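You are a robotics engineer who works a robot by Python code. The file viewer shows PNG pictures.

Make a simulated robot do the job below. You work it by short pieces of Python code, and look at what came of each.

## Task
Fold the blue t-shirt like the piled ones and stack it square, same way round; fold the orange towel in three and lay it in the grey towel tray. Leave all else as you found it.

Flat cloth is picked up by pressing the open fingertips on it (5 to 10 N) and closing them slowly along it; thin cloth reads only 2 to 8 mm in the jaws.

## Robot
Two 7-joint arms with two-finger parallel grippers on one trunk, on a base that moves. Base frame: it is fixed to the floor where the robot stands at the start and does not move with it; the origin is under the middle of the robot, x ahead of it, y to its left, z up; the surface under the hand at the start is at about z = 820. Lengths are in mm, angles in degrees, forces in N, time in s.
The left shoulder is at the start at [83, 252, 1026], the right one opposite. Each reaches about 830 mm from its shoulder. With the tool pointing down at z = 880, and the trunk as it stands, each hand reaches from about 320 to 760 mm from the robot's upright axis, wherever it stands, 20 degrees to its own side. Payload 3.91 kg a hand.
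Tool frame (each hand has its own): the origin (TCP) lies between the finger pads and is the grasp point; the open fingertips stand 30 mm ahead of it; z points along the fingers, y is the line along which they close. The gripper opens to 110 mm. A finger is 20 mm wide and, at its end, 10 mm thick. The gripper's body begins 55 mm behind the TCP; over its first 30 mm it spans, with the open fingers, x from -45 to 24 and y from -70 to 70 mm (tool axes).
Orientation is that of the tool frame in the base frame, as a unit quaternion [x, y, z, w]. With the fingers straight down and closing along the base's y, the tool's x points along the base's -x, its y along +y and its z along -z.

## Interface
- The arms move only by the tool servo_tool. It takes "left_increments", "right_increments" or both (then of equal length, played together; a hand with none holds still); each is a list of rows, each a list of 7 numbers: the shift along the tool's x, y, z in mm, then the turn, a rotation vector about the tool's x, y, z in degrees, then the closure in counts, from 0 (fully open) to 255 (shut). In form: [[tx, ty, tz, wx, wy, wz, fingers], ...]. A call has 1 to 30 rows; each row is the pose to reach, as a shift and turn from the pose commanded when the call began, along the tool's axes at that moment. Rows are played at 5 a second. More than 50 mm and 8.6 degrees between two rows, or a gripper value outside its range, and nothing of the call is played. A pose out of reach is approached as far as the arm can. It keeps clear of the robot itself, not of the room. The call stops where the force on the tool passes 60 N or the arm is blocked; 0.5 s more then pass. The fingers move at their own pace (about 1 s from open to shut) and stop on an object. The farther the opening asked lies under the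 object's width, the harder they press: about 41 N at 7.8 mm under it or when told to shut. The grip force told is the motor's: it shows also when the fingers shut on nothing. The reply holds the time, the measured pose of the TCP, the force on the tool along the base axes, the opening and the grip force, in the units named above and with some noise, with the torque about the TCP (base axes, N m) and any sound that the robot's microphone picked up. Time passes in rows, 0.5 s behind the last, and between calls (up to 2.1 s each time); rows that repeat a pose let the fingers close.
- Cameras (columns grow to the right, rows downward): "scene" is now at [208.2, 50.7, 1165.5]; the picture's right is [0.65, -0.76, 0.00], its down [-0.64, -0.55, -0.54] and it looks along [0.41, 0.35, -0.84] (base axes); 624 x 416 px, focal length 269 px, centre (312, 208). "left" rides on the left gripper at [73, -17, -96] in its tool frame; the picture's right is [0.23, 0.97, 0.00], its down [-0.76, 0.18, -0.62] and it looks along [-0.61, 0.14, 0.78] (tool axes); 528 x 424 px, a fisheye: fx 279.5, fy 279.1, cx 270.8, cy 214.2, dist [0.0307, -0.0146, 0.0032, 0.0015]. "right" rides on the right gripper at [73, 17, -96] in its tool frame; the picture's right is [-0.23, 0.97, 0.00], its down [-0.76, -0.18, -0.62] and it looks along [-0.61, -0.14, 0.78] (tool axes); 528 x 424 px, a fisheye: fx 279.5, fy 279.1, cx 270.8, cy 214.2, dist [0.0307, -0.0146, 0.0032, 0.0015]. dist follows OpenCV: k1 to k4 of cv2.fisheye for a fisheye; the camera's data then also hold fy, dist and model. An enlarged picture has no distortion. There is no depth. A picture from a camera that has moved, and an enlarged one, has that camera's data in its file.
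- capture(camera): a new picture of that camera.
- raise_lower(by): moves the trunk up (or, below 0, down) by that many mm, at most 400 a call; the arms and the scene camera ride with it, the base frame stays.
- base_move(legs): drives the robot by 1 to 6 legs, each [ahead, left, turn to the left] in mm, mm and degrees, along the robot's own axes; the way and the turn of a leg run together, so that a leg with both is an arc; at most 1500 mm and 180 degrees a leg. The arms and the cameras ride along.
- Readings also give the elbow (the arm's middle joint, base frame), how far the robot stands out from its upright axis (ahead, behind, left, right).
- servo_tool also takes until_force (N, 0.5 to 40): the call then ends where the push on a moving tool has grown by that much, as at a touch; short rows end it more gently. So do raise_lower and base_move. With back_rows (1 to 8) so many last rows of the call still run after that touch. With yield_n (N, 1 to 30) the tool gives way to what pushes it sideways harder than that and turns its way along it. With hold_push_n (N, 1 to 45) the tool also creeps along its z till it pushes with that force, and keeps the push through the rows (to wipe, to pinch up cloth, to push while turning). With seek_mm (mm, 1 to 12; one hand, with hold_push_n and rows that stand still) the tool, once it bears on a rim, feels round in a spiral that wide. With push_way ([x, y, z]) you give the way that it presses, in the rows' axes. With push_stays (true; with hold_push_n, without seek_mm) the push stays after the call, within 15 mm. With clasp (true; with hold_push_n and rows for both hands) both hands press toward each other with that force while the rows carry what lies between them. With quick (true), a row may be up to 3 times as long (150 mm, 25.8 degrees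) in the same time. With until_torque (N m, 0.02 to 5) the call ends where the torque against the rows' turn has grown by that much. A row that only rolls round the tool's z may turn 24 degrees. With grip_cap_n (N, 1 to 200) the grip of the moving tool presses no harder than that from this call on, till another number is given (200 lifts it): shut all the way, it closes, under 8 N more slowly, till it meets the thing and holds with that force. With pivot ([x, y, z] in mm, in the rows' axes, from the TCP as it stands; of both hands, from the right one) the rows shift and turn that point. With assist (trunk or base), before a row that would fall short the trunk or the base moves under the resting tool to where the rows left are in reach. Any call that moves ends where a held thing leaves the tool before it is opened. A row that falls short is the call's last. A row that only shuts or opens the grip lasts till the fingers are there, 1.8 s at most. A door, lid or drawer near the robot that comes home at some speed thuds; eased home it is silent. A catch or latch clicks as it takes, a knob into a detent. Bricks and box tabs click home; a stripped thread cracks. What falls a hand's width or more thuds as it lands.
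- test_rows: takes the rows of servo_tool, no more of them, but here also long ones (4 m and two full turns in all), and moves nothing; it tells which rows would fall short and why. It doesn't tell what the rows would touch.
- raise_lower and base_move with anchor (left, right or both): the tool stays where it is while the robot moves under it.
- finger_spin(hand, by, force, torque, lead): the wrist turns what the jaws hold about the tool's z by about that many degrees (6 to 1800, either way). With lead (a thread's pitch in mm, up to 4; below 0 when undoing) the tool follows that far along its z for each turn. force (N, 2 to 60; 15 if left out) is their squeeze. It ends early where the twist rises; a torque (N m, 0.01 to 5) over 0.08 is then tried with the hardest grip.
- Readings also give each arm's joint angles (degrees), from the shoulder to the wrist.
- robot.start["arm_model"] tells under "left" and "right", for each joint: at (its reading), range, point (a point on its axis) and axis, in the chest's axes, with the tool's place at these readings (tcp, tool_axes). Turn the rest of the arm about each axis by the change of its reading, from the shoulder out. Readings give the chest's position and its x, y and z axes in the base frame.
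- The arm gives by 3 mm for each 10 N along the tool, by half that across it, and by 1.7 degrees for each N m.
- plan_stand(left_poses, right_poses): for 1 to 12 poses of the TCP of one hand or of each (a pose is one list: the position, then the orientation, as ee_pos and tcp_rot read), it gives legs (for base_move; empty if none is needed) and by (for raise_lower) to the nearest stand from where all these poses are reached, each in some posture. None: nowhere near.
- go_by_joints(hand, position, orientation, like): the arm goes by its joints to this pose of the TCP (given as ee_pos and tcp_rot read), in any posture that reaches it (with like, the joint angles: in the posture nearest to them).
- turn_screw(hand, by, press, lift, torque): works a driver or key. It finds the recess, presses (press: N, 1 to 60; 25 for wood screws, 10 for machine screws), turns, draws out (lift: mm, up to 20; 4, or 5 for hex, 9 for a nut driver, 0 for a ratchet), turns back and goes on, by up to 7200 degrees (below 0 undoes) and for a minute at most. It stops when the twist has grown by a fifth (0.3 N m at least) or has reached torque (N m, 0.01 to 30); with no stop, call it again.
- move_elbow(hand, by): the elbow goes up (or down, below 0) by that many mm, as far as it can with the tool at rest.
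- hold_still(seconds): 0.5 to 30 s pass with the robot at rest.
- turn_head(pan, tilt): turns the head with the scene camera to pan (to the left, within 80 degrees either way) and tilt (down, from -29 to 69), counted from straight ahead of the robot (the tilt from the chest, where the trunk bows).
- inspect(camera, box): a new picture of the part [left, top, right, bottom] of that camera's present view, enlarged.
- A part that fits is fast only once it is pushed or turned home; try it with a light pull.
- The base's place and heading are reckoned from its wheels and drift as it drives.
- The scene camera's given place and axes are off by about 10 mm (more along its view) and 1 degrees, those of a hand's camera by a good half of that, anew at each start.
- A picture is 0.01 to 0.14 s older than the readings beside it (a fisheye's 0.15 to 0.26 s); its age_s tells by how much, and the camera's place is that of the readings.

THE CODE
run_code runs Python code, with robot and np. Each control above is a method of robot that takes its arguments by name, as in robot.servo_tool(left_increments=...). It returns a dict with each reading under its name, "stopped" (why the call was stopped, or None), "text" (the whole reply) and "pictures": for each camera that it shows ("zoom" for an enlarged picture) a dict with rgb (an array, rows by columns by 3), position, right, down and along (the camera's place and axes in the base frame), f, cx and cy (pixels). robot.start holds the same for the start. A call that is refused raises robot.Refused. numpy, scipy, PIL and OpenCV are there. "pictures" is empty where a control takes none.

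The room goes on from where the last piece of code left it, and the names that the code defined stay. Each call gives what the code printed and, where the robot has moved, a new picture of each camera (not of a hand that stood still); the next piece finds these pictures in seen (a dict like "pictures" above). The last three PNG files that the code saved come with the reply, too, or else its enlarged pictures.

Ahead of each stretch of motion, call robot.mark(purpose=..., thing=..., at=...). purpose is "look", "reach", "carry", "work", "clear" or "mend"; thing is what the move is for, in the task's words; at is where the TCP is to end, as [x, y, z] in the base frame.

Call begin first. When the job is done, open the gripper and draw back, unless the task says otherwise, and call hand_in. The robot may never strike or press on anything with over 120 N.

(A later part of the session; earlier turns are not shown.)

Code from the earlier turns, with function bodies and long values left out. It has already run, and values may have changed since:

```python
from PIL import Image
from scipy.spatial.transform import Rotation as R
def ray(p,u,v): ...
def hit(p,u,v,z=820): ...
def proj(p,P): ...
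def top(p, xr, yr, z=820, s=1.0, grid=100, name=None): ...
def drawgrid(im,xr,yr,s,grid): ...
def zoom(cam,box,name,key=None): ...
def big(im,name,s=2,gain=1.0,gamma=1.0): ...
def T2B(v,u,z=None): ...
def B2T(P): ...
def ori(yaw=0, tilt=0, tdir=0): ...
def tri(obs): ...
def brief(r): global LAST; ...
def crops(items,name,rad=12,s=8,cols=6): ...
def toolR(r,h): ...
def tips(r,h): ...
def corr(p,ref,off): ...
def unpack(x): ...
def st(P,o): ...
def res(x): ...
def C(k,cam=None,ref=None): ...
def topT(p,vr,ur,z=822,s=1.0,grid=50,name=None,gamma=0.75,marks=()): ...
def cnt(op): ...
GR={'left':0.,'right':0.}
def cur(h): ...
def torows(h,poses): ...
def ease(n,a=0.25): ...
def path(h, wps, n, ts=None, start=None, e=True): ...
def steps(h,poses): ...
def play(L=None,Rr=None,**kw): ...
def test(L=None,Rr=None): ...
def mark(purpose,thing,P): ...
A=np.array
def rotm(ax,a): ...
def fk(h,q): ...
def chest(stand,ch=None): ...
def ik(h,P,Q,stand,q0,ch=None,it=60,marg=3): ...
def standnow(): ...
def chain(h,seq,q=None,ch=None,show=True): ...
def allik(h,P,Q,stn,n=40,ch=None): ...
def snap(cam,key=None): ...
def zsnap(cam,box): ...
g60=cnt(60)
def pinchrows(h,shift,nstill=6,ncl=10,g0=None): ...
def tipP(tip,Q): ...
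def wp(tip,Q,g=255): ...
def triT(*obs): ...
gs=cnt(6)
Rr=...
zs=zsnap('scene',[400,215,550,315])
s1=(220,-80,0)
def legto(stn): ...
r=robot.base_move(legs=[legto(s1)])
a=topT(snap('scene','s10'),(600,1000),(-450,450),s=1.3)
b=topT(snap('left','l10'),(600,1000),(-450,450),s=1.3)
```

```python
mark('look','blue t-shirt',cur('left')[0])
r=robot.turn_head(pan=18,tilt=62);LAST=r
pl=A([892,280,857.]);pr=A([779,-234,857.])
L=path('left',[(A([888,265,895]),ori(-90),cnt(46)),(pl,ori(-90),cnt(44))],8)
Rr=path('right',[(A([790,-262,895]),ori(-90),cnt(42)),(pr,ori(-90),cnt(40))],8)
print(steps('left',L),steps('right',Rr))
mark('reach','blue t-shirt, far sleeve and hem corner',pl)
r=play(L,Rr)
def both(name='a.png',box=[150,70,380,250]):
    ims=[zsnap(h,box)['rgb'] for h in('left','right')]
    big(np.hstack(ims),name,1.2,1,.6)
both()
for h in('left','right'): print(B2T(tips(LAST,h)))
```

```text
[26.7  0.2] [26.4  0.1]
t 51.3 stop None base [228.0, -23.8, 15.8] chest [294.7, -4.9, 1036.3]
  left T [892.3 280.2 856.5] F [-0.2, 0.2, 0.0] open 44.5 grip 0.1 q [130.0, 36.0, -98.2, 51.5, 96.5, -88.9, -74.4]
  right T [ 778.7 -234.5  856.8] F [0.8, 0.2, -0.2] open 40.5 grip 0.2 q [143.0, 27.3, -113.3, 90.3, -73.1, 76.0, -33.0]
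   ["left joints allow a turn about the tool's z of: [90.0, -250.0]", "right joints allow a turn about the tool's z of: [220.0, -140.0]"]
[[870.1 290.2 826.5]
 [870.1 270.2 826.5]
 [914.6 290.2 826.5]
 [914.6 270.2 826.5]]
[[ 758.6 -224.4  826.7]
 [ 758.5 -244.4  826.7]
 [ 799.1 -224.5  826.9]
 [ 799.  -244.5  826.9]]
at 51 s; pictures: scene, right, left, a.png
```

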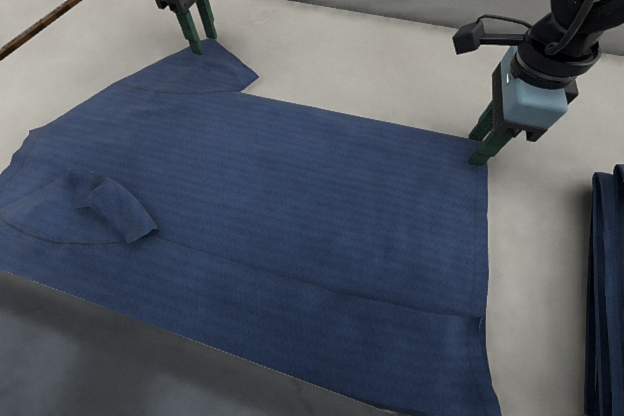

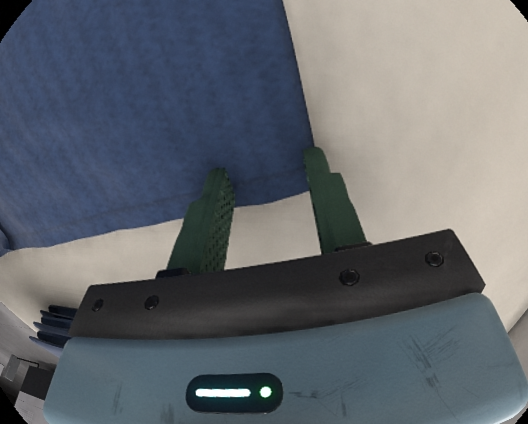

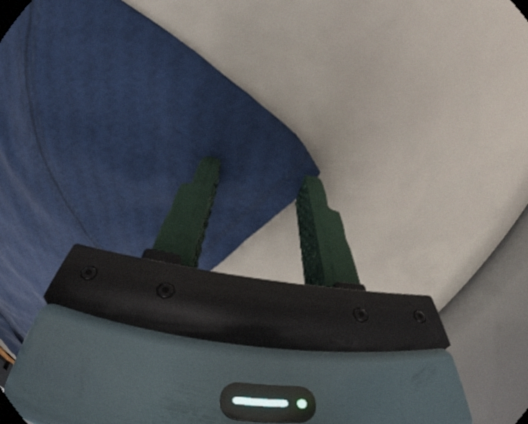

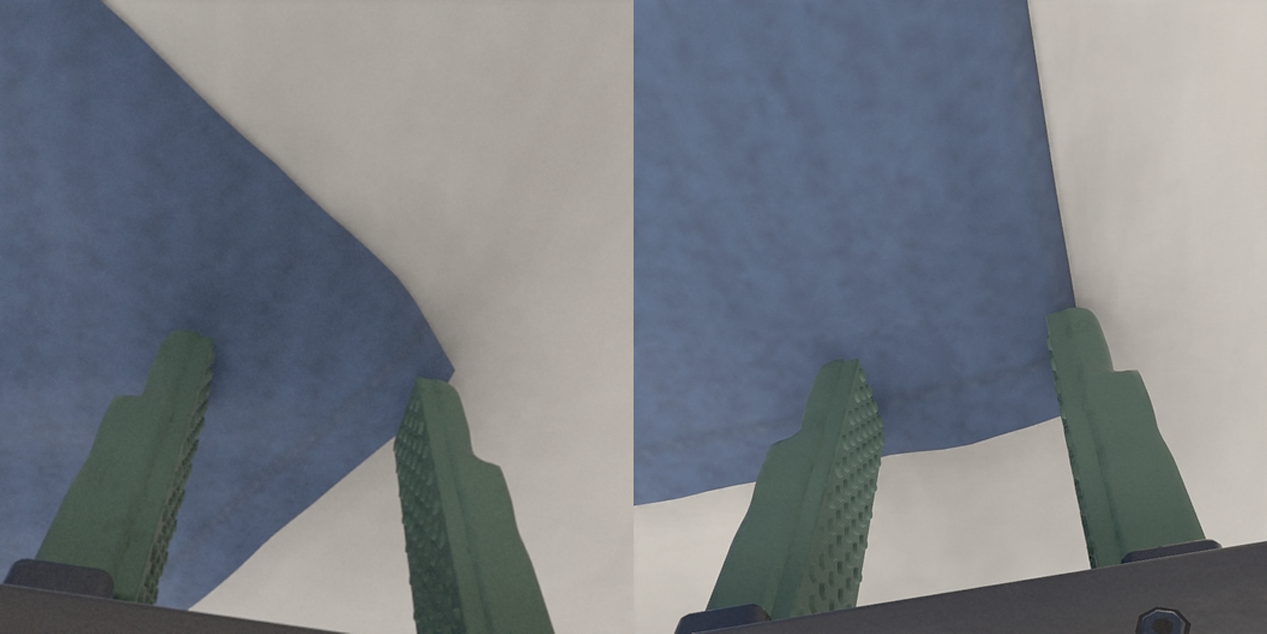

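```python
def pinchrows(h,shift,nstill=5,ncl=8,pre=(0,0,0)):
    p,q=cur(h);g0=GR[h];p=p+A(pre)
    return [(p,q,g0)]*nstill+[(p+A(shift)*(i+1)/ncl,q,g0+(255-g0)*(i+1)/ncl) for i in range(ncl)]+[(p+A(shift),q,255.)]
mark('reach','blue t-shirt, far sleeve and hem corner',A([869,283,851]))
r=play(pinchrows('left',[-20,0,0],pre=(-3,3,0)),pinchrows('right',[-18,0,0],pre=(-1,0,0)),hold_push_n=7)
both()
```

```text
t 54.3 stop None base [228.0, -23.8, 15.8] chest [294.2, -5.2, 1036.3]
  left T [869.5 282.5 849.8] F [2.0, 0.3, 6.5] open 5.1 grip 7.3 q [129.6, 41.6, -97.6, 61.5, 95.4, -88.0, -69.9]
  right T [ 760.5 -234.1  852.7] F [1.2, 0.6, 8.3] open 4.9 grip 12.0 q [143.3, 29.0, -113.4, 95.2, -74.4, 75.0, -29.8]
   ["left joints allow a turn about the tool's z of: [100.0, -240.0]", "right joints allow a turn about the tool's z of: [210.0, -140.0]"]
at 54 s; pictures: scene, right, left, a.png
```

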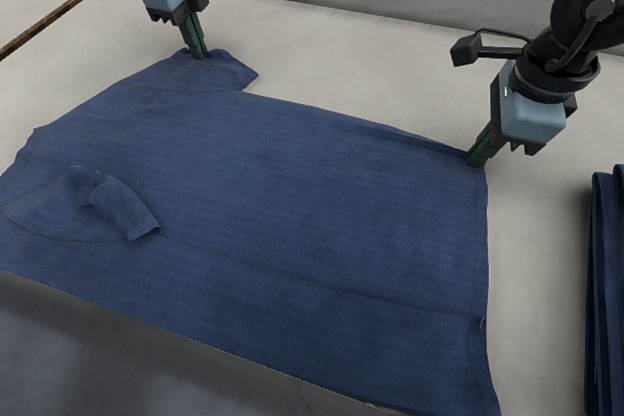

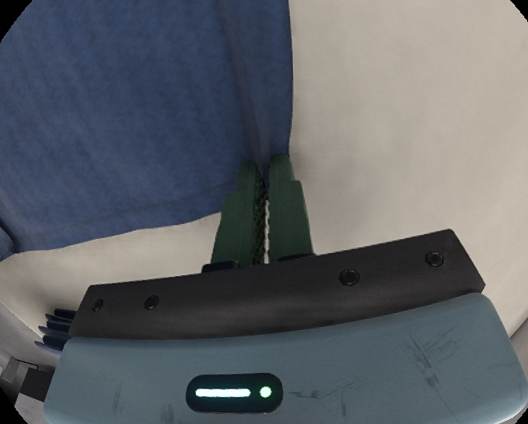

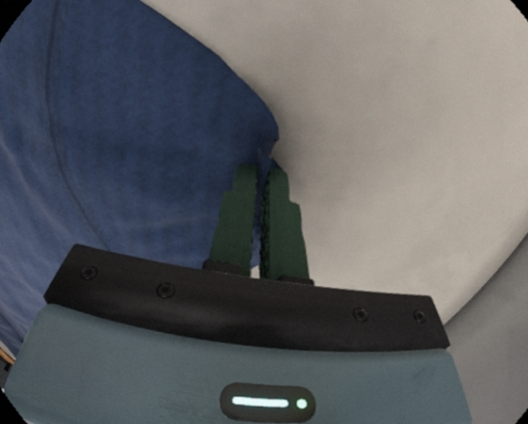

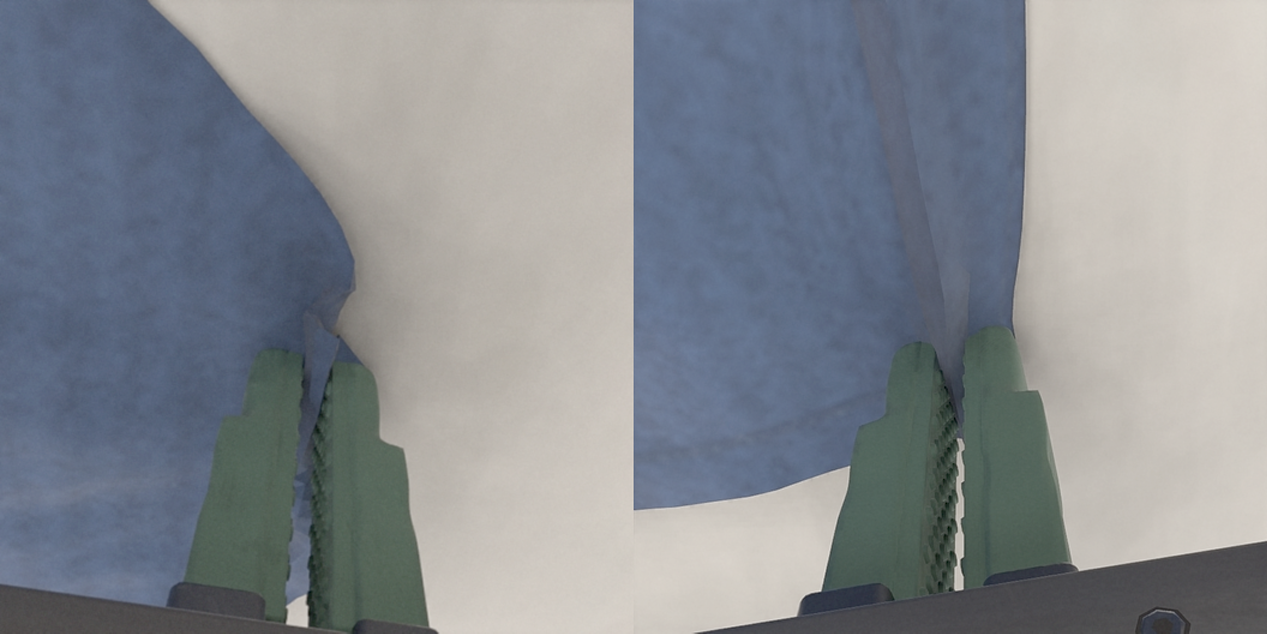

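```python
L=path('left',[wp([852,283,868],ori(-90)),wp([790,284,940],ori(-90)),wp([690,284,968],ori(-90)),wp([595,283,925],ori(-90)),wp([538,282,848],ori(-90))],20,ts=[.12,.32,.55,.78,1])
Rr=path('right',[wp([754,-235,842],ori(-90)),wp([732,-235,870],ori(-90,5)),wp([694,-235,884],ori(-90,12)),wp([664,-235,868],ori(-90,20)),wp([648,-235,840],ori(-90,25))],20,ts=[.12,.32,.55,.78,1])
print(steps('left',L),steps('right',Rr));test(L,Rr)
mark('work','blue t-shirt, far side fold',L[-1][0])
r=play(L,Rr)
topT(snap('scene','s11'),(350,850),(-350,550),s=1.3,name='a.png');
both('b.png',[120,30,400,250])
```

```text
[31.5  0.1] [12.6  2.2]
every row is in reach
t 58.8 stop None base [228.0, -23.8, 15.8] chest [294.7, -4.9, 1036.4]
  left T [537.6 280.9 876.4] F [-0.1, 0.2, 0.3] open 5.1 grip 7.2 q [137.5, 91.7, -93.2, 141.6, 97.9, -96.8, -38.7]
  right T [ 634.  -234.8  864. ] F [-0.1, 0.6, 0.1] open 4.6 grip 10.6 q [147.0, 39.3, -110.5, 139.3, -108.0, 77.3, 11.8]
   ["left joints allow a turn about the tool's z of: [130.0, -210.0]", "right joints allow a turn about the tool's z of: [170.0, -190.0]"]
at 59 s; pictures: scene, right, left, a.png, b.png
```

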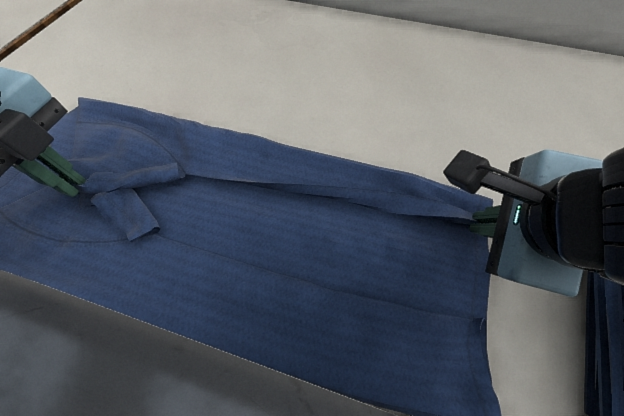

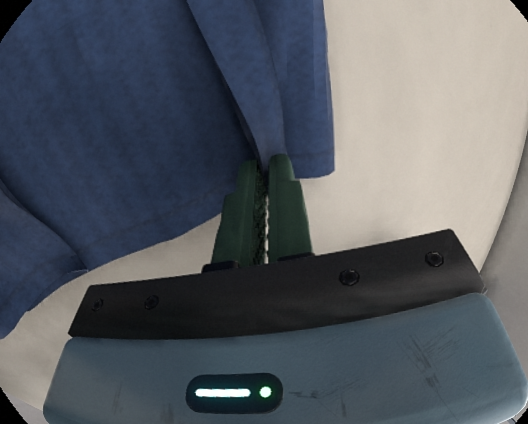

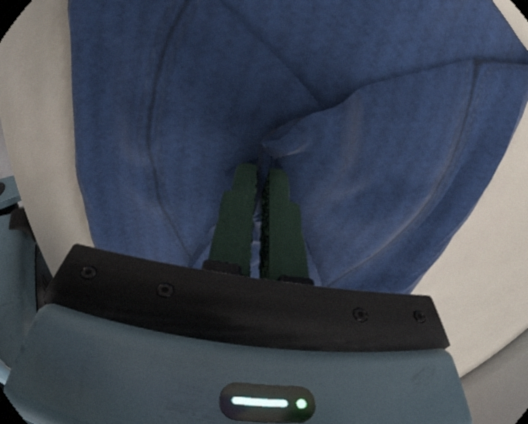

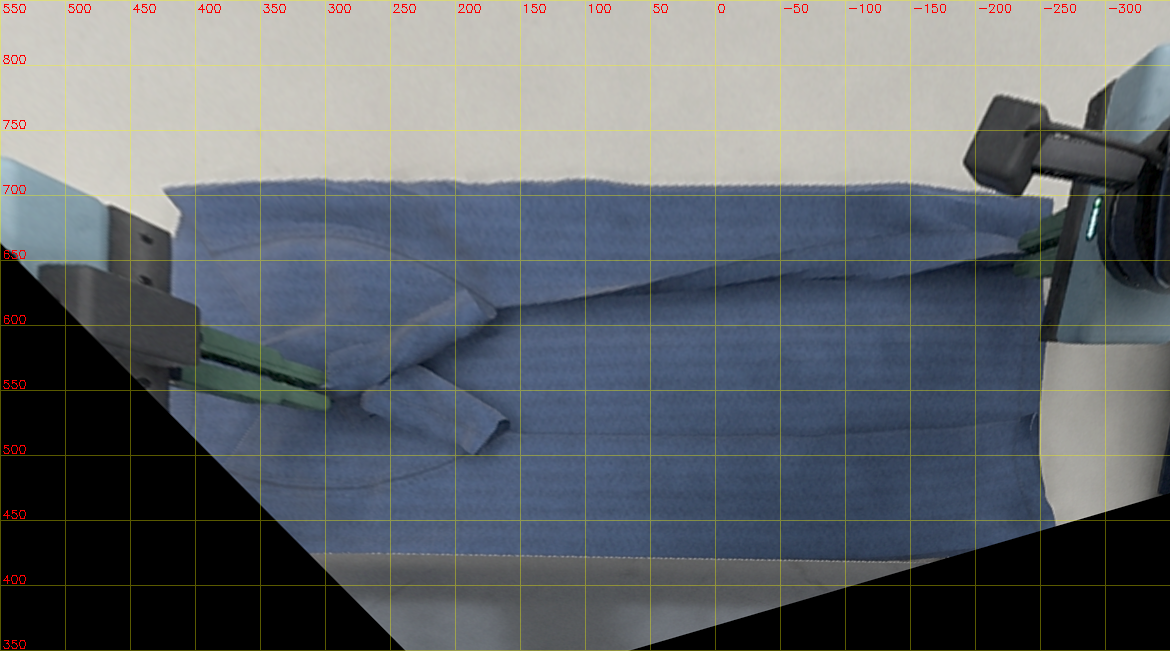

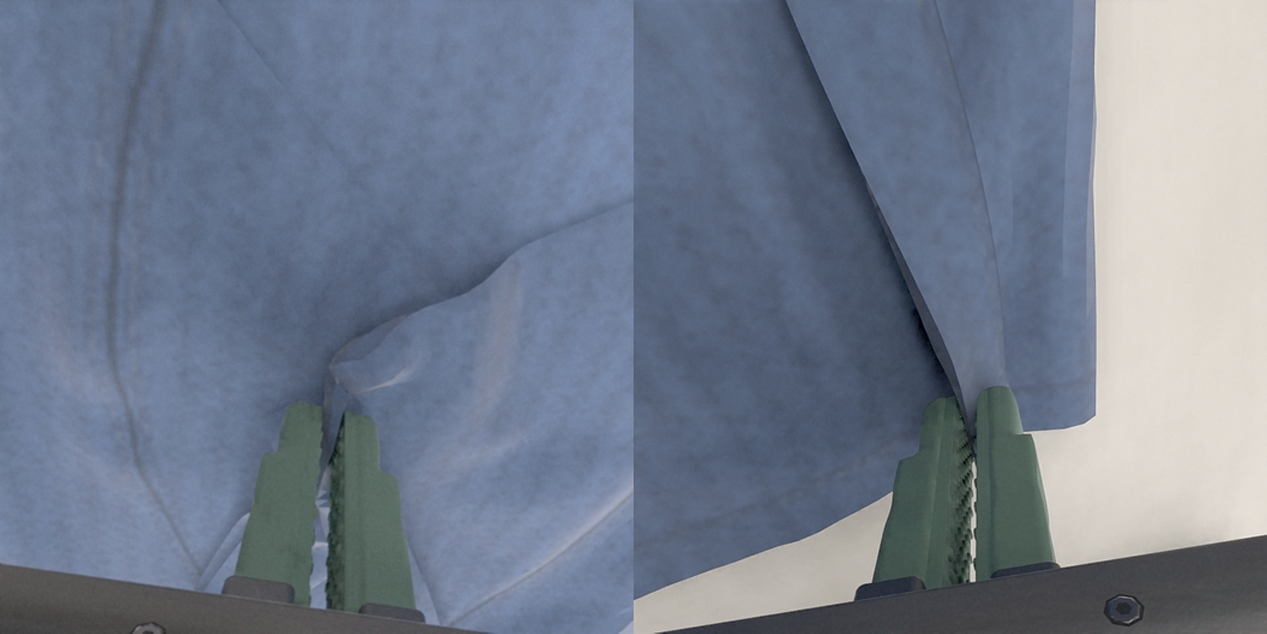

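```python
pL,qL=cur('left')
L=path('left',[(pL+[2,0,0],qL,cnt(30)),(pL+[0,2,25],qL,cnt(40)),(A([560,260,950]),ori(-90),cnt(50)),(A([600,200,970]),ori(-90),cnt(50))],16,ts=[.22,.42,.8,1],e=False)
Rr=path('right',[(A([648,-234,870]),ori(-90,8),cnt(48)),(A([620,-233,866]),ori(-90,0),cnt(48)),(A([572,-233,862]),ori(-90,0),cnt(48)),(A([565,-230,930]),ori(-80,0),cnt(48))],16,ts=[.25,.44,.75,1],e=False)
print(steps('left',L),steps('right',Rr));test(L,Rr)
mark('clear','blue t-shirt',Rr[-1][0])
r=play(L,Rr)
topT(snap('scene','s12'),(350,850),(-350,550),z=828,s=1.3,name='a.png');
topT(snap('right','r12'),(350,850),(-350,50),z=828,s=2,name='b.png');
```

```text
[28.9  0.1] [24.7  4.2]
every row is in reach
t 62.5 stop None base [228.0, -23.8, 15.8] chest [295.0, -4.6, 1035.4]
  left T [599.3 199.8 969.9] F [0.1, 0.5, -0.1] open 50.4 grip 0.0 q [149.8, 67.0, -91.0, 129.1, 112.1, -101.0, -25.5]
  right T [ 565.3 -230.8  930.6] F [0.4, 0.4, -0.2] open 47.5 grip 0.1 q [151.7, 41.1, -97.8, 134.1, -68.1, 83.4, -10.2]
   ["left joints allow a turn about the tool's z of: [150.0, -200.0]", "right joints allow a turn about the tool's z of: [190.0, -170.0]"]
at 62 s; pictures: scene, right, left, a.png, b.png
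```

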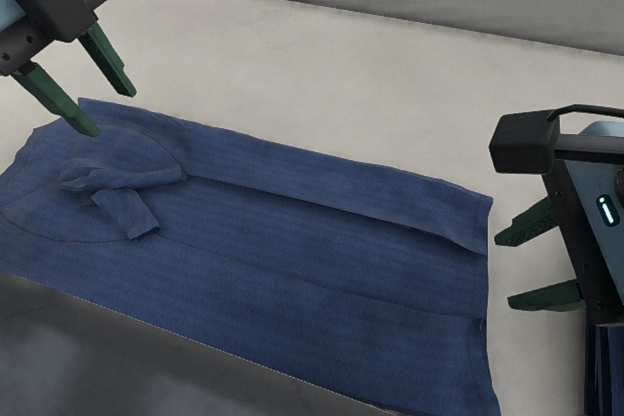

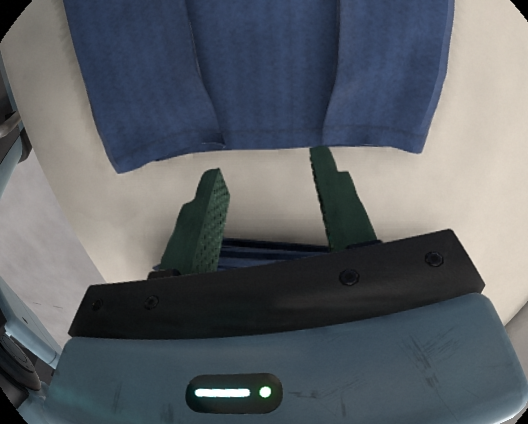

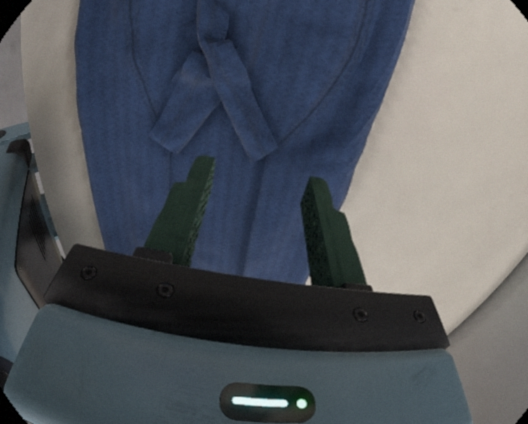

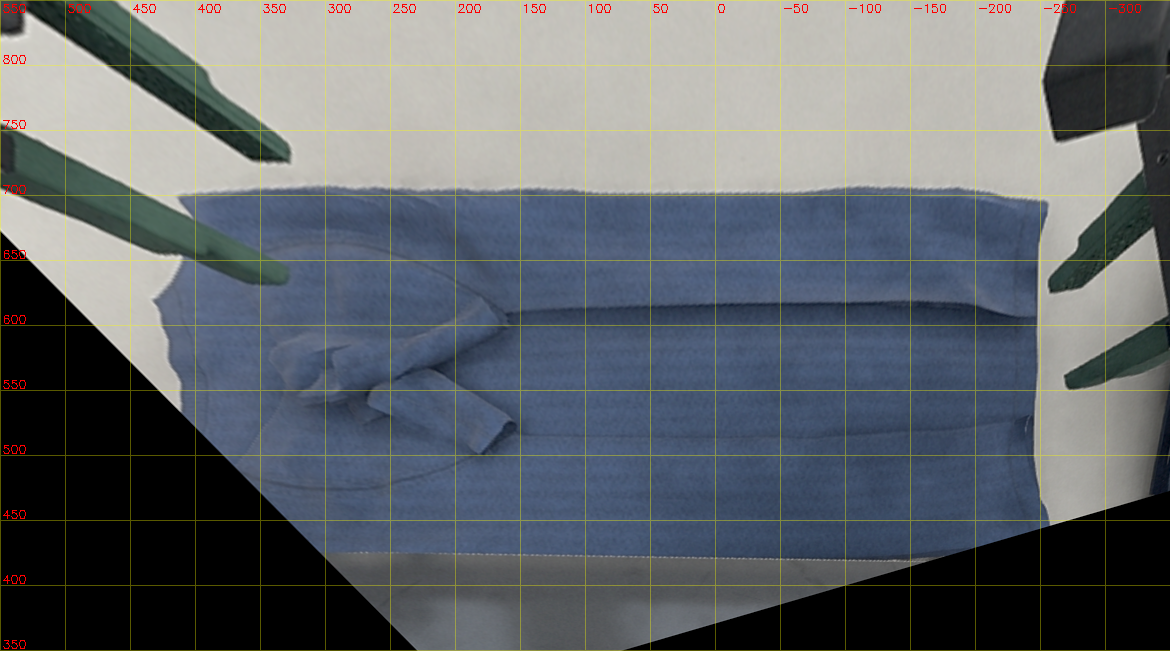

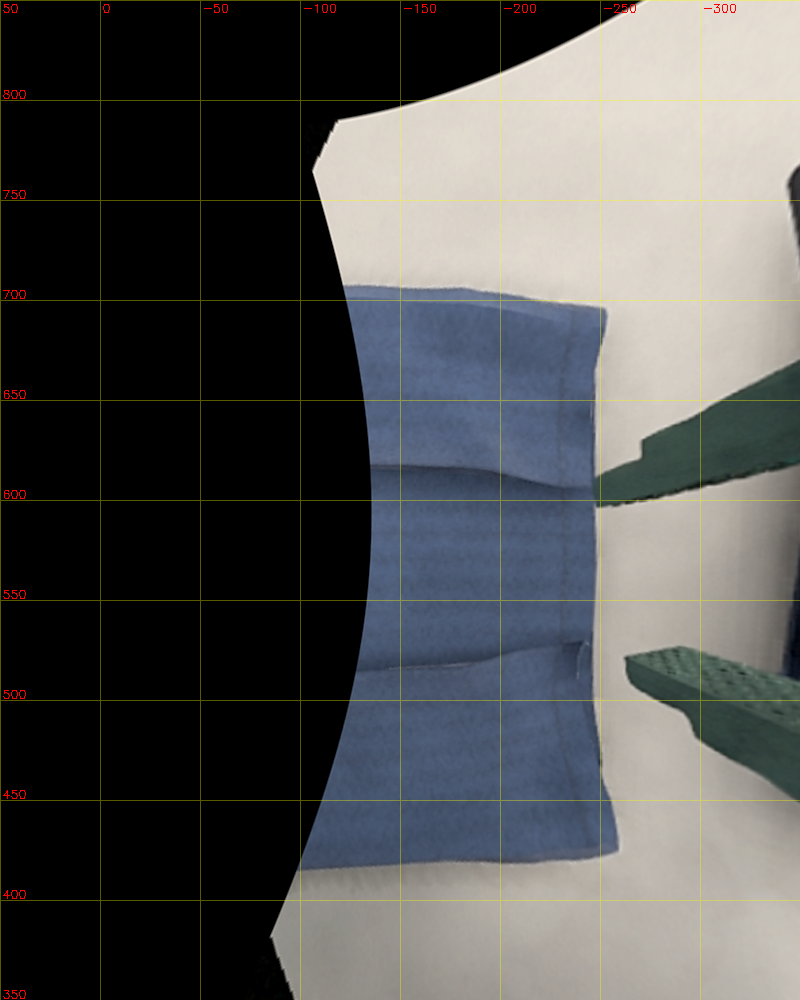

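```python
zl=zsnap('left',[130,0,310,180]);big(zl['rgb'],'a.png',2,1,.55)
zs=zsnap('scene',[40,135,200,250]);big(zs['rgb'],'b.png',2,1,.55)
topT(snap('left','l12'),(350,780),(-100,400),z=828,s=2,name='c.png');
```

```text
at 62 s; pictures: a.png, b.png, c.png
```

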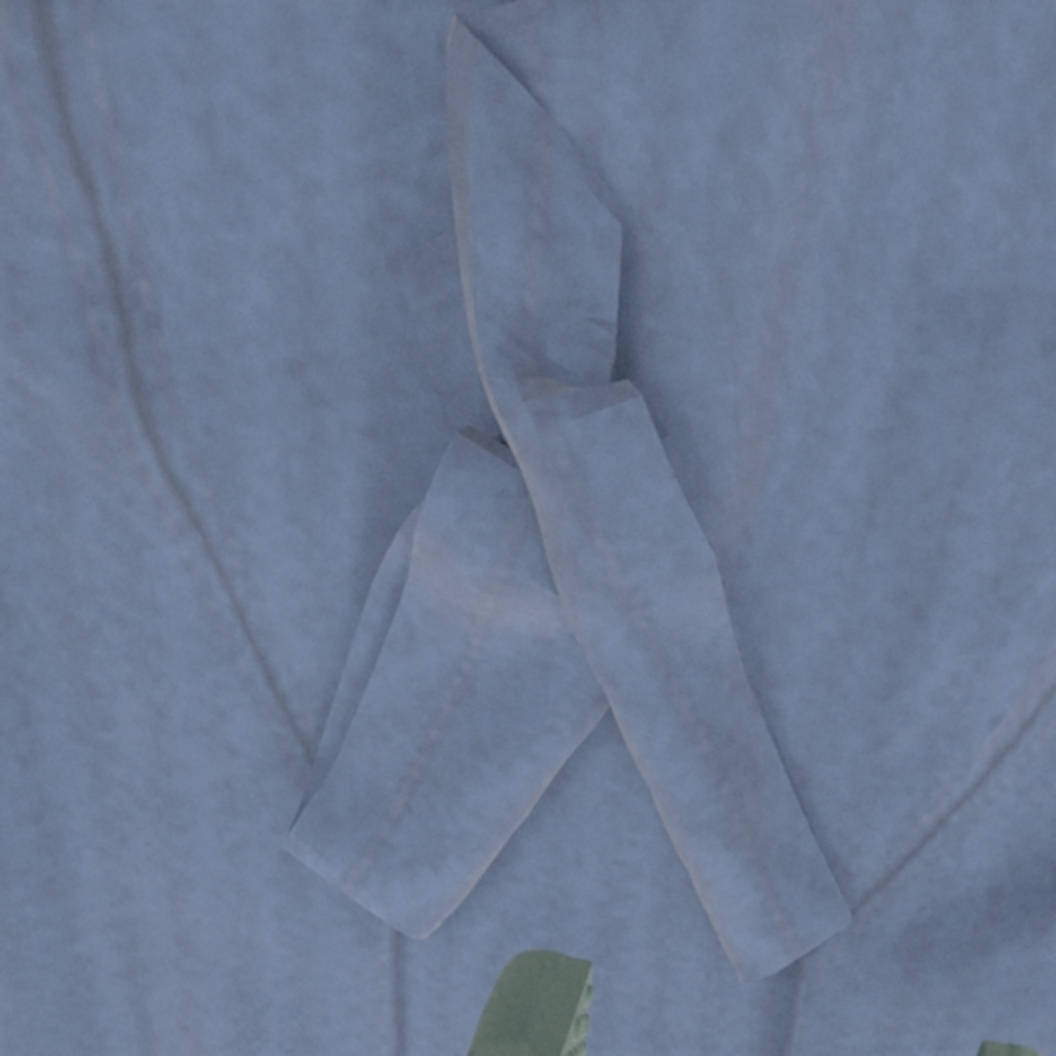

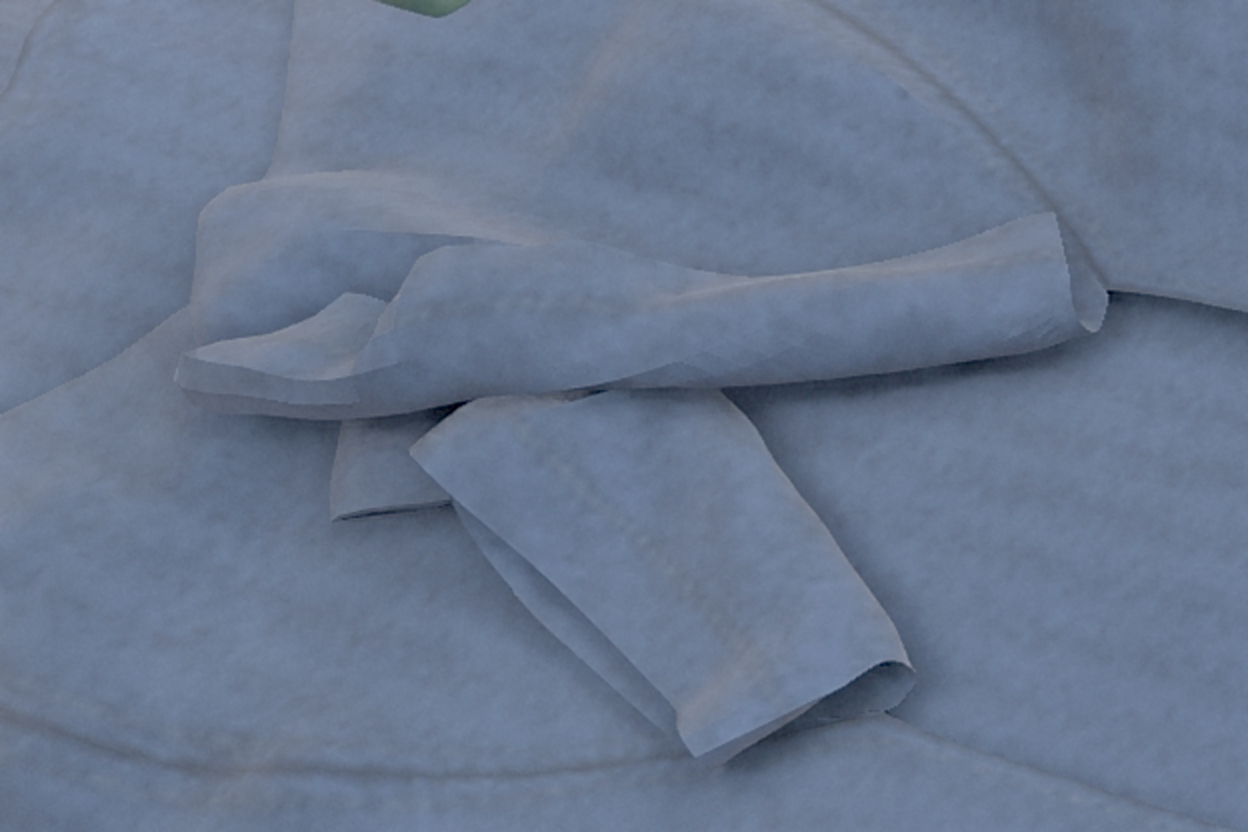

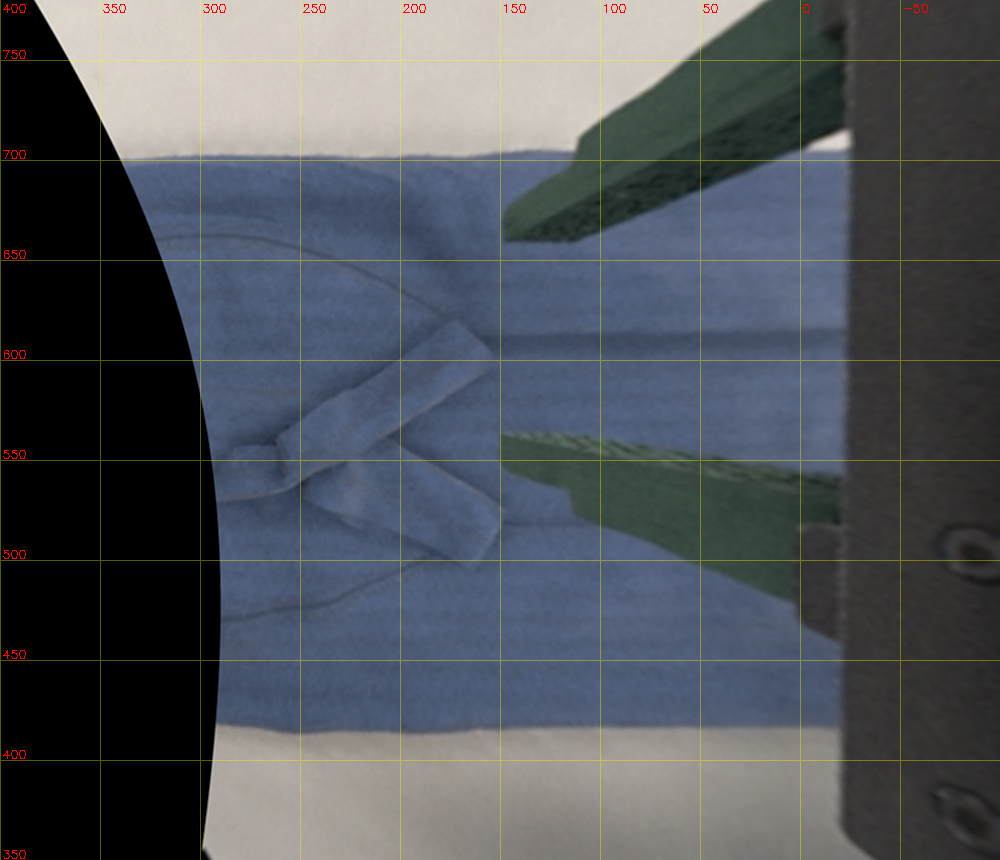

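```python
def pose(P,Q): return [float(x) for x in list(T2B(*P))+list(Q.as_quat())]
# tilt about v: tdir=-90 -> fingers point to -u
arc=[(-222,820,0),(-150,920,0),(-40,1015,0),(87,1050,0),(230,1000,10),(320,915,20),(355,860,25)]
def foldposes(v): return [wp([v,u,z],ori(0,t,-90)) for u,z,t in arc]
FL,FR=foldposes(455),foldposes(662)
print(robot.plan_stand(left_poses=[pose(p,q) for p,q,g in FL],right_poses=[pose(p,q) for p,q,g in FR])['text'])
print(robot.plan_stand(left_poses=[pose(p,q) for p,q,g in FL[:4]],right_poses=[pose(p,q) for p,q,g in FR[:4]])['text'])
print(robot.plan_stand(left_poses=[pose(p,q) for p,q,g in FL[3:]],right_poses=[pose(p,q) for p,q,g in FR[3:]])['text'])
hl=[(A([430,-400,1260]),ori(-98)),(A([740,-420,900]),ori(-98,-25))];hr=[(A([400,-580,1260]),ori(-98)),(A([715,-620,900]),ori(-98,-25))]
print(robot.plan_stand(left_poses=[pose(*a) for a in hl],right_poses=[pose(*a) for a in hr])['text'])
print(standnow(),LAST['trunk travel left (down, up)'])
for nm,a,b in [('c1',(850,920),(1055,212)),('c2',(288,850),(697,757)),('c3',(630,380),(435,250)),('c4',(457,15),(178,378)),('c5',(465,427),(411,452))]:
    print(nm,triT((zl,a[0]/2,a[1]/2),(zs,b[0]/2,b[1]/2)))
```

```text
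legs: None
by: None
legs: [[0.0, -75.0, 0.0], [0.0, 0.0, 15.0]]
by: 200.0
legs: None
by: None
legs: None
by: None
(np.float64(212.30697201060937), np.float64(-86.46496189605551), np.float64(-0.3999999999999986)) [-286.0, 229.0]
c1 (array([619.4, 175.9, 834.8]), [0.2, 0.2])
c2 (array([500. , 170.1, 841.4]), [1.3, 1.3])
c3 (array([566. , 263.7, 854.8]), [2.4, 2.4])
c4 (array([535. , 299.8, 844.6]), [0.2, 0.2])
c5 (array([535.3, 251.9, 842.3]), [0.8, 0.8])
at 62 s; pictures: scene
```

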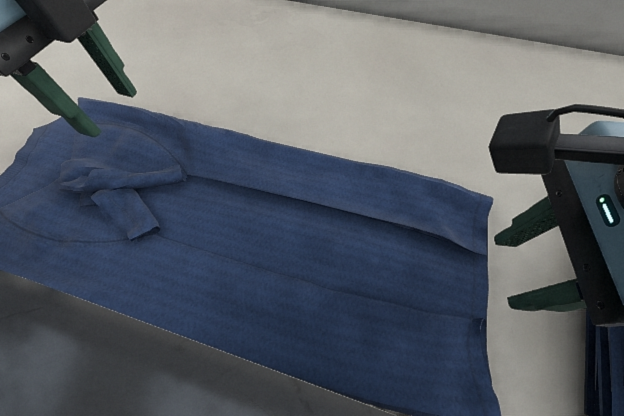

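```python
mark('reach','blue t-shirt, hem',cur('right')[0])
r=robot.raise_lower(by=200,anchor='both');brief(r);print(r['chest axes'],r['stands out'],standnow(),r['head pan, tilt'],r['trunk travel left (down, up)'])
def chnow():
    b=LAST['robot x, y, heading'];Rz=R.from_euler('z',b[2],degrees=True).as_matrix()
    return Rz.T@(A(LAST['chest position'])-[b[0],b[1],0]),Rz.T@A(LAST['chest axes']).T
CH1=chnow();print(CH1)
```

```text
t 66.2 stop None base [228.0, -23.8, 15.8] chest [238.5, -20.4, 1236.3]
  left T [599.3 200.  968.5] F [-0.2, 0.2, -0.3] open 50.4 grip 0.2 q [113.5, 61.3, -114.9, 122.1, 84.7, -73.5, -28.9]
  right T [ 565.2 -229.9  929.4] F [0.1, 0.0, 0.0] open 47.5 grip 0.1 q [113.7, 32.8, -122.4, 122.6, -98.2, 62.9, -11.0]
[[0.9335, 0.261, -0.2459], [-0.2693, 0.9631, 0.0], [0.2368, 0.0662, 0.9693]] [440.0, 280.0, 600.0, 480.0] (np.float64(212.30697201060937), np.float64(-86.46496189605551), np.float64(-0.3999999999999986)) [18.0, 62.1] [-486.0, 29.0]
(array([  11. ,    0.4, 1236.3]), array([[ 1. ,  0. ,  0.2],
       [-0. ,  1. , -0. ],
       [-0.2,  0. ,  1. ]]))
at 66 s; pictures: scene
```

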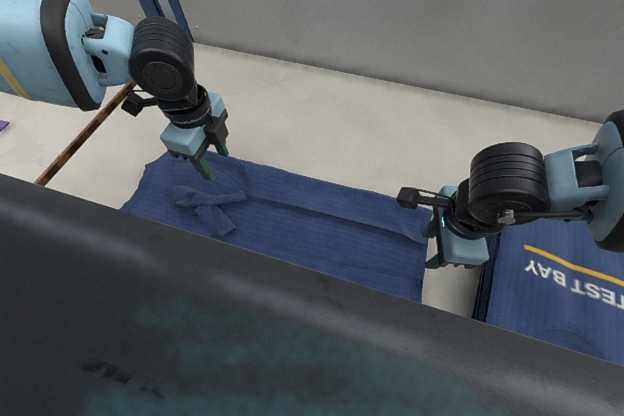

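```python
qL0=A([113.5,61.3,-114.9,122.1,84.7,-73.5,50]);qR0=A([113.7,32.8,-122.4,122.6,-98.2,62.9,-90])
def cost(FL,FR,stn,ch=None):
    ch=ch or CH1
    _,a=chain('left',[(p,q,stn) for p,q,*_ in FL],q=qL0,ch=ch,show=False)
    _,b=chain('right',[(p,q,stn) for p,q,*_ in FR],q=qR0,ch=ch,show=False)
    return round(a),round(b)
arc=[(-222,820,0),(-150,920,0),(-40,1015,0),(87,1050,0),(230,1000,0),(320,915,0),(355,860,0)]
FL,FR=foldposes(455),foldposes(662)
for hd in (0,15,30,45):
  for sv in (150,200):
    print(hd,sv,[(su,cost(FL,FR,(sv,su,hd))) for su in (-100,-50,0,50,100,150)])
```

```text
0 150 [(-100, (0, 254)), (-50, (0, 220)), (0, (37, 174)), (50, (100, 146)), (100, (152, 91)), (150, (184, 60))]
0 200 [(-100, (26, 276)), (-50, (33, 241)), (0, (35, 147)), (50, (98, 142)), (100, (150, 94)), (150, (169, 41))]
15 150 [(-100, (0, 160)), (-50, (60, 122)), (0, (91, 91)), (50, (192, 53)), (100, (227, 20)), (150, (286, 0))]
15 200 [(-100, (0, 151)), (-50, (56, 118)), (0, (123, 80)), (50, (185, 42)), (100, (195, 3)), (150, (295, 0))]
30 150 [(-100, (82, 94)), (-50, (150, 101)), (0, (211, 63)), (50, (265, 0)), (100, (313, 0)), (150, (334, 0))]
30 200 [(-100, (61, 81)), (-50, (120, 46)), (0, (128, 12)), (50, (225, 0)), (100, (274, 0)), (150, (323, 0))]
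45 150 [(-100, (148, 57)), (-50, (198, 16)), (0, (235, 0)), (50, (263, 0)), (100, (263, 0)), (150, (298, 0))]
45 200 [(-100, (105, 37)), (-50, (143, 0)), (0, (189, 0)), (50, (223, 0)), (100, (250, 5)), (150, (304, 4))]
at 66 s; pictures: none, as the robot has not moved
```

```python
arcA=[(-222,820,0),(-185,900,0),(-130,975,0),(-65,1020,0)]
arcB=[(225,1020,0),(290,960,10),(335,900,20),(355,860,25),(410,850,0),(100,830,0),(100,1000,0),(100,1230,0)]
mk=lambda arc,v:[wp([v,u,z],ori(0,t,-90)) for u,z,t in arc]
for hd in (0,10,20):
  for sv in (100,130,160):
    print(hd,sv,[(su,cost(mk(arcA,455),mk(arcA,662),(sv,su,hd)),cost(mk(arcB[:-1],455),mk(arcB[:-1],662),(sv,su+290,hd))) for su in (-170,-130,-90,-50)])
```

```text
0 100 [(-170, (0, 5), (0, 165)), (-130, (0, 0), (0, 134)), (-90, (0, 0), (0, 102)), (-50, (0, 0), (0, 78))]
0 130 [(-170, (0, 0), (0, 161)), (-130, (0, 0), (0, 122)), (-90, (0, 0), (0, 92)), (-50, (0, 0), (0, 68))]
0 160 [(-170, (0, 0), (0, 146)), (-130, (0, 0), (0, 119)), (-90, (0, 0), (0, 86)), (-50, (0, 0), (0, 51))]
10 100 [(-170, (0, 0), (0, 109)), (-130, (0, 0), (0, 82)), (-90, (0, 0), (0, 58)), (-50, (49, 0), (2, 35))]
10 130 [(-170, (0, 0), (0, 100)), (-130, (0, 0), (0, 73)), (-90, (0, 0), (0, 47)), (-50, (40, 0), (0, 22))]
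10 160 [(-170, (0, 0), (0, 95)), (-130, (0, 0), (0, 61)), (-90, (0, 0), (0, 36)), (-50, (32, 0), (0, 9))]
20 100 [(-170, (0, 0), (0, 162)), (-130, (16, 0), (0, 77)), (-90, (64, 0), (27, 54)), (-50, (105, 0), (71, 7))]
20 130 [(-170, (0, 0), (0, 56)), (-130, (0, 0), (0, 32)), (-90, (40, 0), (19, 9)), (-50, (100, 0), (59, 0))]
20 160 [(-170, (0, 0), (0, 47)), (-130, (0, 0), (0, 21)), (-90, (40, 0), (9, 0)), (-50, (83, 0), (49, 0))]
at 66 s; pictures: none, as the robot has not moved
```

```python
print(standnow(), cur('left')[0], cur('right')[0])
arcA=[(-222,820,0),(-190,900,0),(-145,970,0),(-100,1010,0)]
arcB=[(250,1010,0),(300,955,10),(338,900,20),(355,860,25),(410,850,0),(100,830,0),(100,1000,0)]
sA,sB=(145,-100,10),(145,250,10)
for h,v,q in (('left',455,qL0),('right',662,qR0)):
    chain(h,[(p,Q,sA) for p,Q,g in mk(arcA,v)]+[(p,Q,sB) for p,Q,g in mk(arcB,v)],q=q,ch=CH1)
```

```text
(np.float64(212.30697201060937), np.float64(-86.46496189605551), np.float64(-0.3999999999999986)) [599.3 200.  968.5] [ 565.2 -229.9  929.4]
left [ 455. -222.  850.] [ 145 -100   10] err 0.4 [  88.  -19. -110.   79.   77.  -73.   93.] elbow [ 442.   71. 1137.]
left [ 455. -190.  930.] [ 145 -100   10] err 0.1 [  97.  -12. -103.   93.   82.  -79.   97.] elbow [ 460.  112. 1185.]
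left [ 455. -145. 1000.] [ 145 -100   10] err 0.1 [104.  -3. -97. 104.  88. -83.  98.] elbow [ 466.  161. 1227.]
left [ 455. -100. 1040.] [ 145 -100   10] err 0.0 [108.   5. -93. 111.  92. -86.  97.] elbow [ 461.  208. 1250.]
left [ 455.  250. 1040.] [145 250  10] err 0.0 [108.   5. -93. 111.  92. -86.  97.] elbow [ 461.  558. 1250.]
left [455. 305. 985.] [145 250  10] err 0.0 [100.  20. -97. 121.  82. -75.  92.] elbow [ 434.  644. 1205.]
left [455. 348. 928.] [145 250  10] err 0.4 [  92.   33. -101.  123.   74.  -62.   81.] elbow [ 386.  709. 1162.]
left [455. 368. 887.] [145 250  10] err 0.1 [  86.   39. -103.  121.   72.  -53.   74.] elbow [ 359.  731. 1138.]
left [455. 410. 880.] [145 250  10] err 0.0 [  93.   31. -108.  120.   69.  -75.   84.] elbow [ 395.  698. 1162.]
left [455. 100. 860.] [145 250  10] err 1.8 [ 68. -20. -90.  74.  54. -92.  84.] elbow [ 397.  406. 1053.]
left [ 455.  100. 1030.] [145 250  10] err 5.6 [ 99. -20. -88.  85.  85. -93.  95.] elbow [ 454.  416. 1231.]
right [ 662. -222.  850.] [ 145 -100   10] err 0.4 [ 104.   32. -123.   89.  -90.   56. -113.] elbow [ 535. -446. 1211.]
right [ 662. -190.  930.] [ 145 -100   10] err 0.1 [ 111.   31. -120.   94.  -85.   64. -110.] elbow [ 537. -439. 1254.]
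right [ 662. -145. 1000.] [ 145 -100   10] err 0.1 [ 117.   26. -115.   92.  -79.   70. -109.] elbow [ 540. -411. 1288.]
right [ 662. -100. 1040.] [ 145 -100   10] err 0.0 [ 119.   20. -112.   87.  -74.   74. -108.] elbow [ 542. -375. 1305.]
right [ 662.  250. 1040.] [145 250  10] err 0.0 [ 119.   20. -112.   87.  -74.   74. -108.] elbow [ 542.  -25. 1305.]
right [662. 305. 985.] [145 250  10] err 0.0 [ 113.    3. -116.   71.  -75.   79. -107.] elbow [ 544.   71. 1270.]
right [662. 348. 928.] [145 250  10] err 0.1 [ 103.  -14. -121.   45.  -76.   86. -114.] elbow [ 512.  164. 1211.]
right [662. 368. 887.] [145 250  10] err 9.7 [  86.  -20.  -90.   28. -117.   97. -120.] elbow [ 476.  196. 1136.]
right [662. 410. 880.] [145 250  10] err 0.0 [  83.  -12.  -82.   41. -113.   83. -118.] elbow [ 497.  154. 1121.]
right [662. 100. 860.] [145 250  10] err 0.0 [  76.   42.  -81.   92. -111.   81. -120.] elbow [ 487. -148. 1109.]
right [ 662.  100. 1030.] [145 250  10] err 0.0 [  90.   45.  -73.  101.  -98.   99. -116.] elbow [ 502. -161. 1179.]
at 66 s; pictures: none, as the robot has not moved
```

```python
sA=(140,-120,10)
mark('reach','blue t-shirt, hem',A([655,-222,900]))
r=robot.base_move(legs=[legto(sA)]);brief(r);print(standnow())
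Rr=path('right',[(A([600,-215,935]),ori(-40),cnt(44)),(A([655,-222,905]),ori(0),cnt(42))],14)
L=path('left',[(A([455,0,965]),ori(-35),cnt(44)),(A([465,-222,905]),ori(0),cnt(42))],14)
print(steps('left',L),steps('right',Rr));test(L,Rr)
```

```text
t 68.0 stop None base [175.2, -80.3, 26.0] chest [183.5, -75.4, 1236.3]
  left T [471.9 226.7 969.1] F [-0.3, 0.0, 0.2] open 50.4 grip 0.1 q [113.6, 61.4, -114.8, 122.2, 84.7, -73.6, -28.9]
  right T [ 517.6 -202.2  930. ] F [0.3, 0.2, -0.4] open 47.5 grip 0.0 q [113.8, 32.8, -122.4, 122.6, -98.2, 63.0, -11.0]
(np.float64(145.8404679156503), np.float64(-125.99082473793149), np.float64(9.8))
[44.3  7.4] [18.2  6.1]
every row is in reach
at 68 s; pictures: scene, right, left
```

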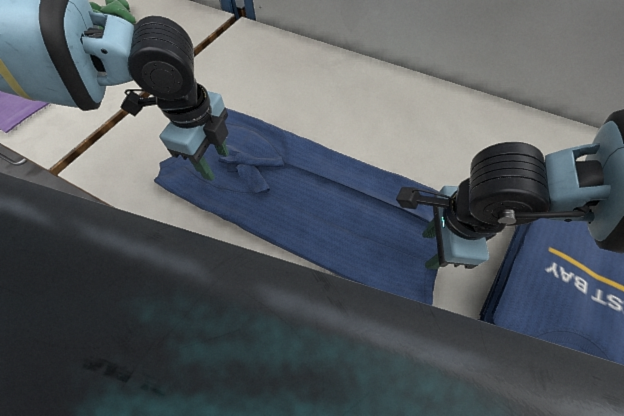

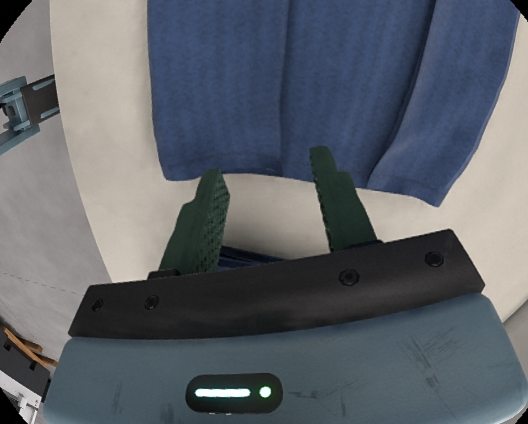

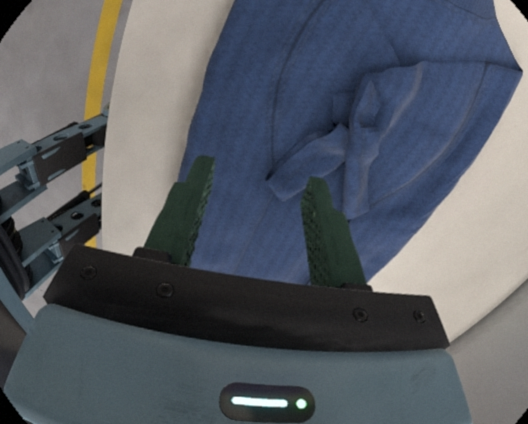

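```python
topT(snap('scene','s13'),(350,800),(-400,550),z=824,s=1.3,name='a.png');
topT(snap('right','r13'),(380,750),(-300,-100),z=824,s=2.5,name='b.png');
zs=zsnap('scene',[140,90,300,210]);topT(zs,(380,750),(150,500),z=824,s=2.5,name='c.png');
```

```text
at 68 s; pictures: a.png, b.png, c.png
```

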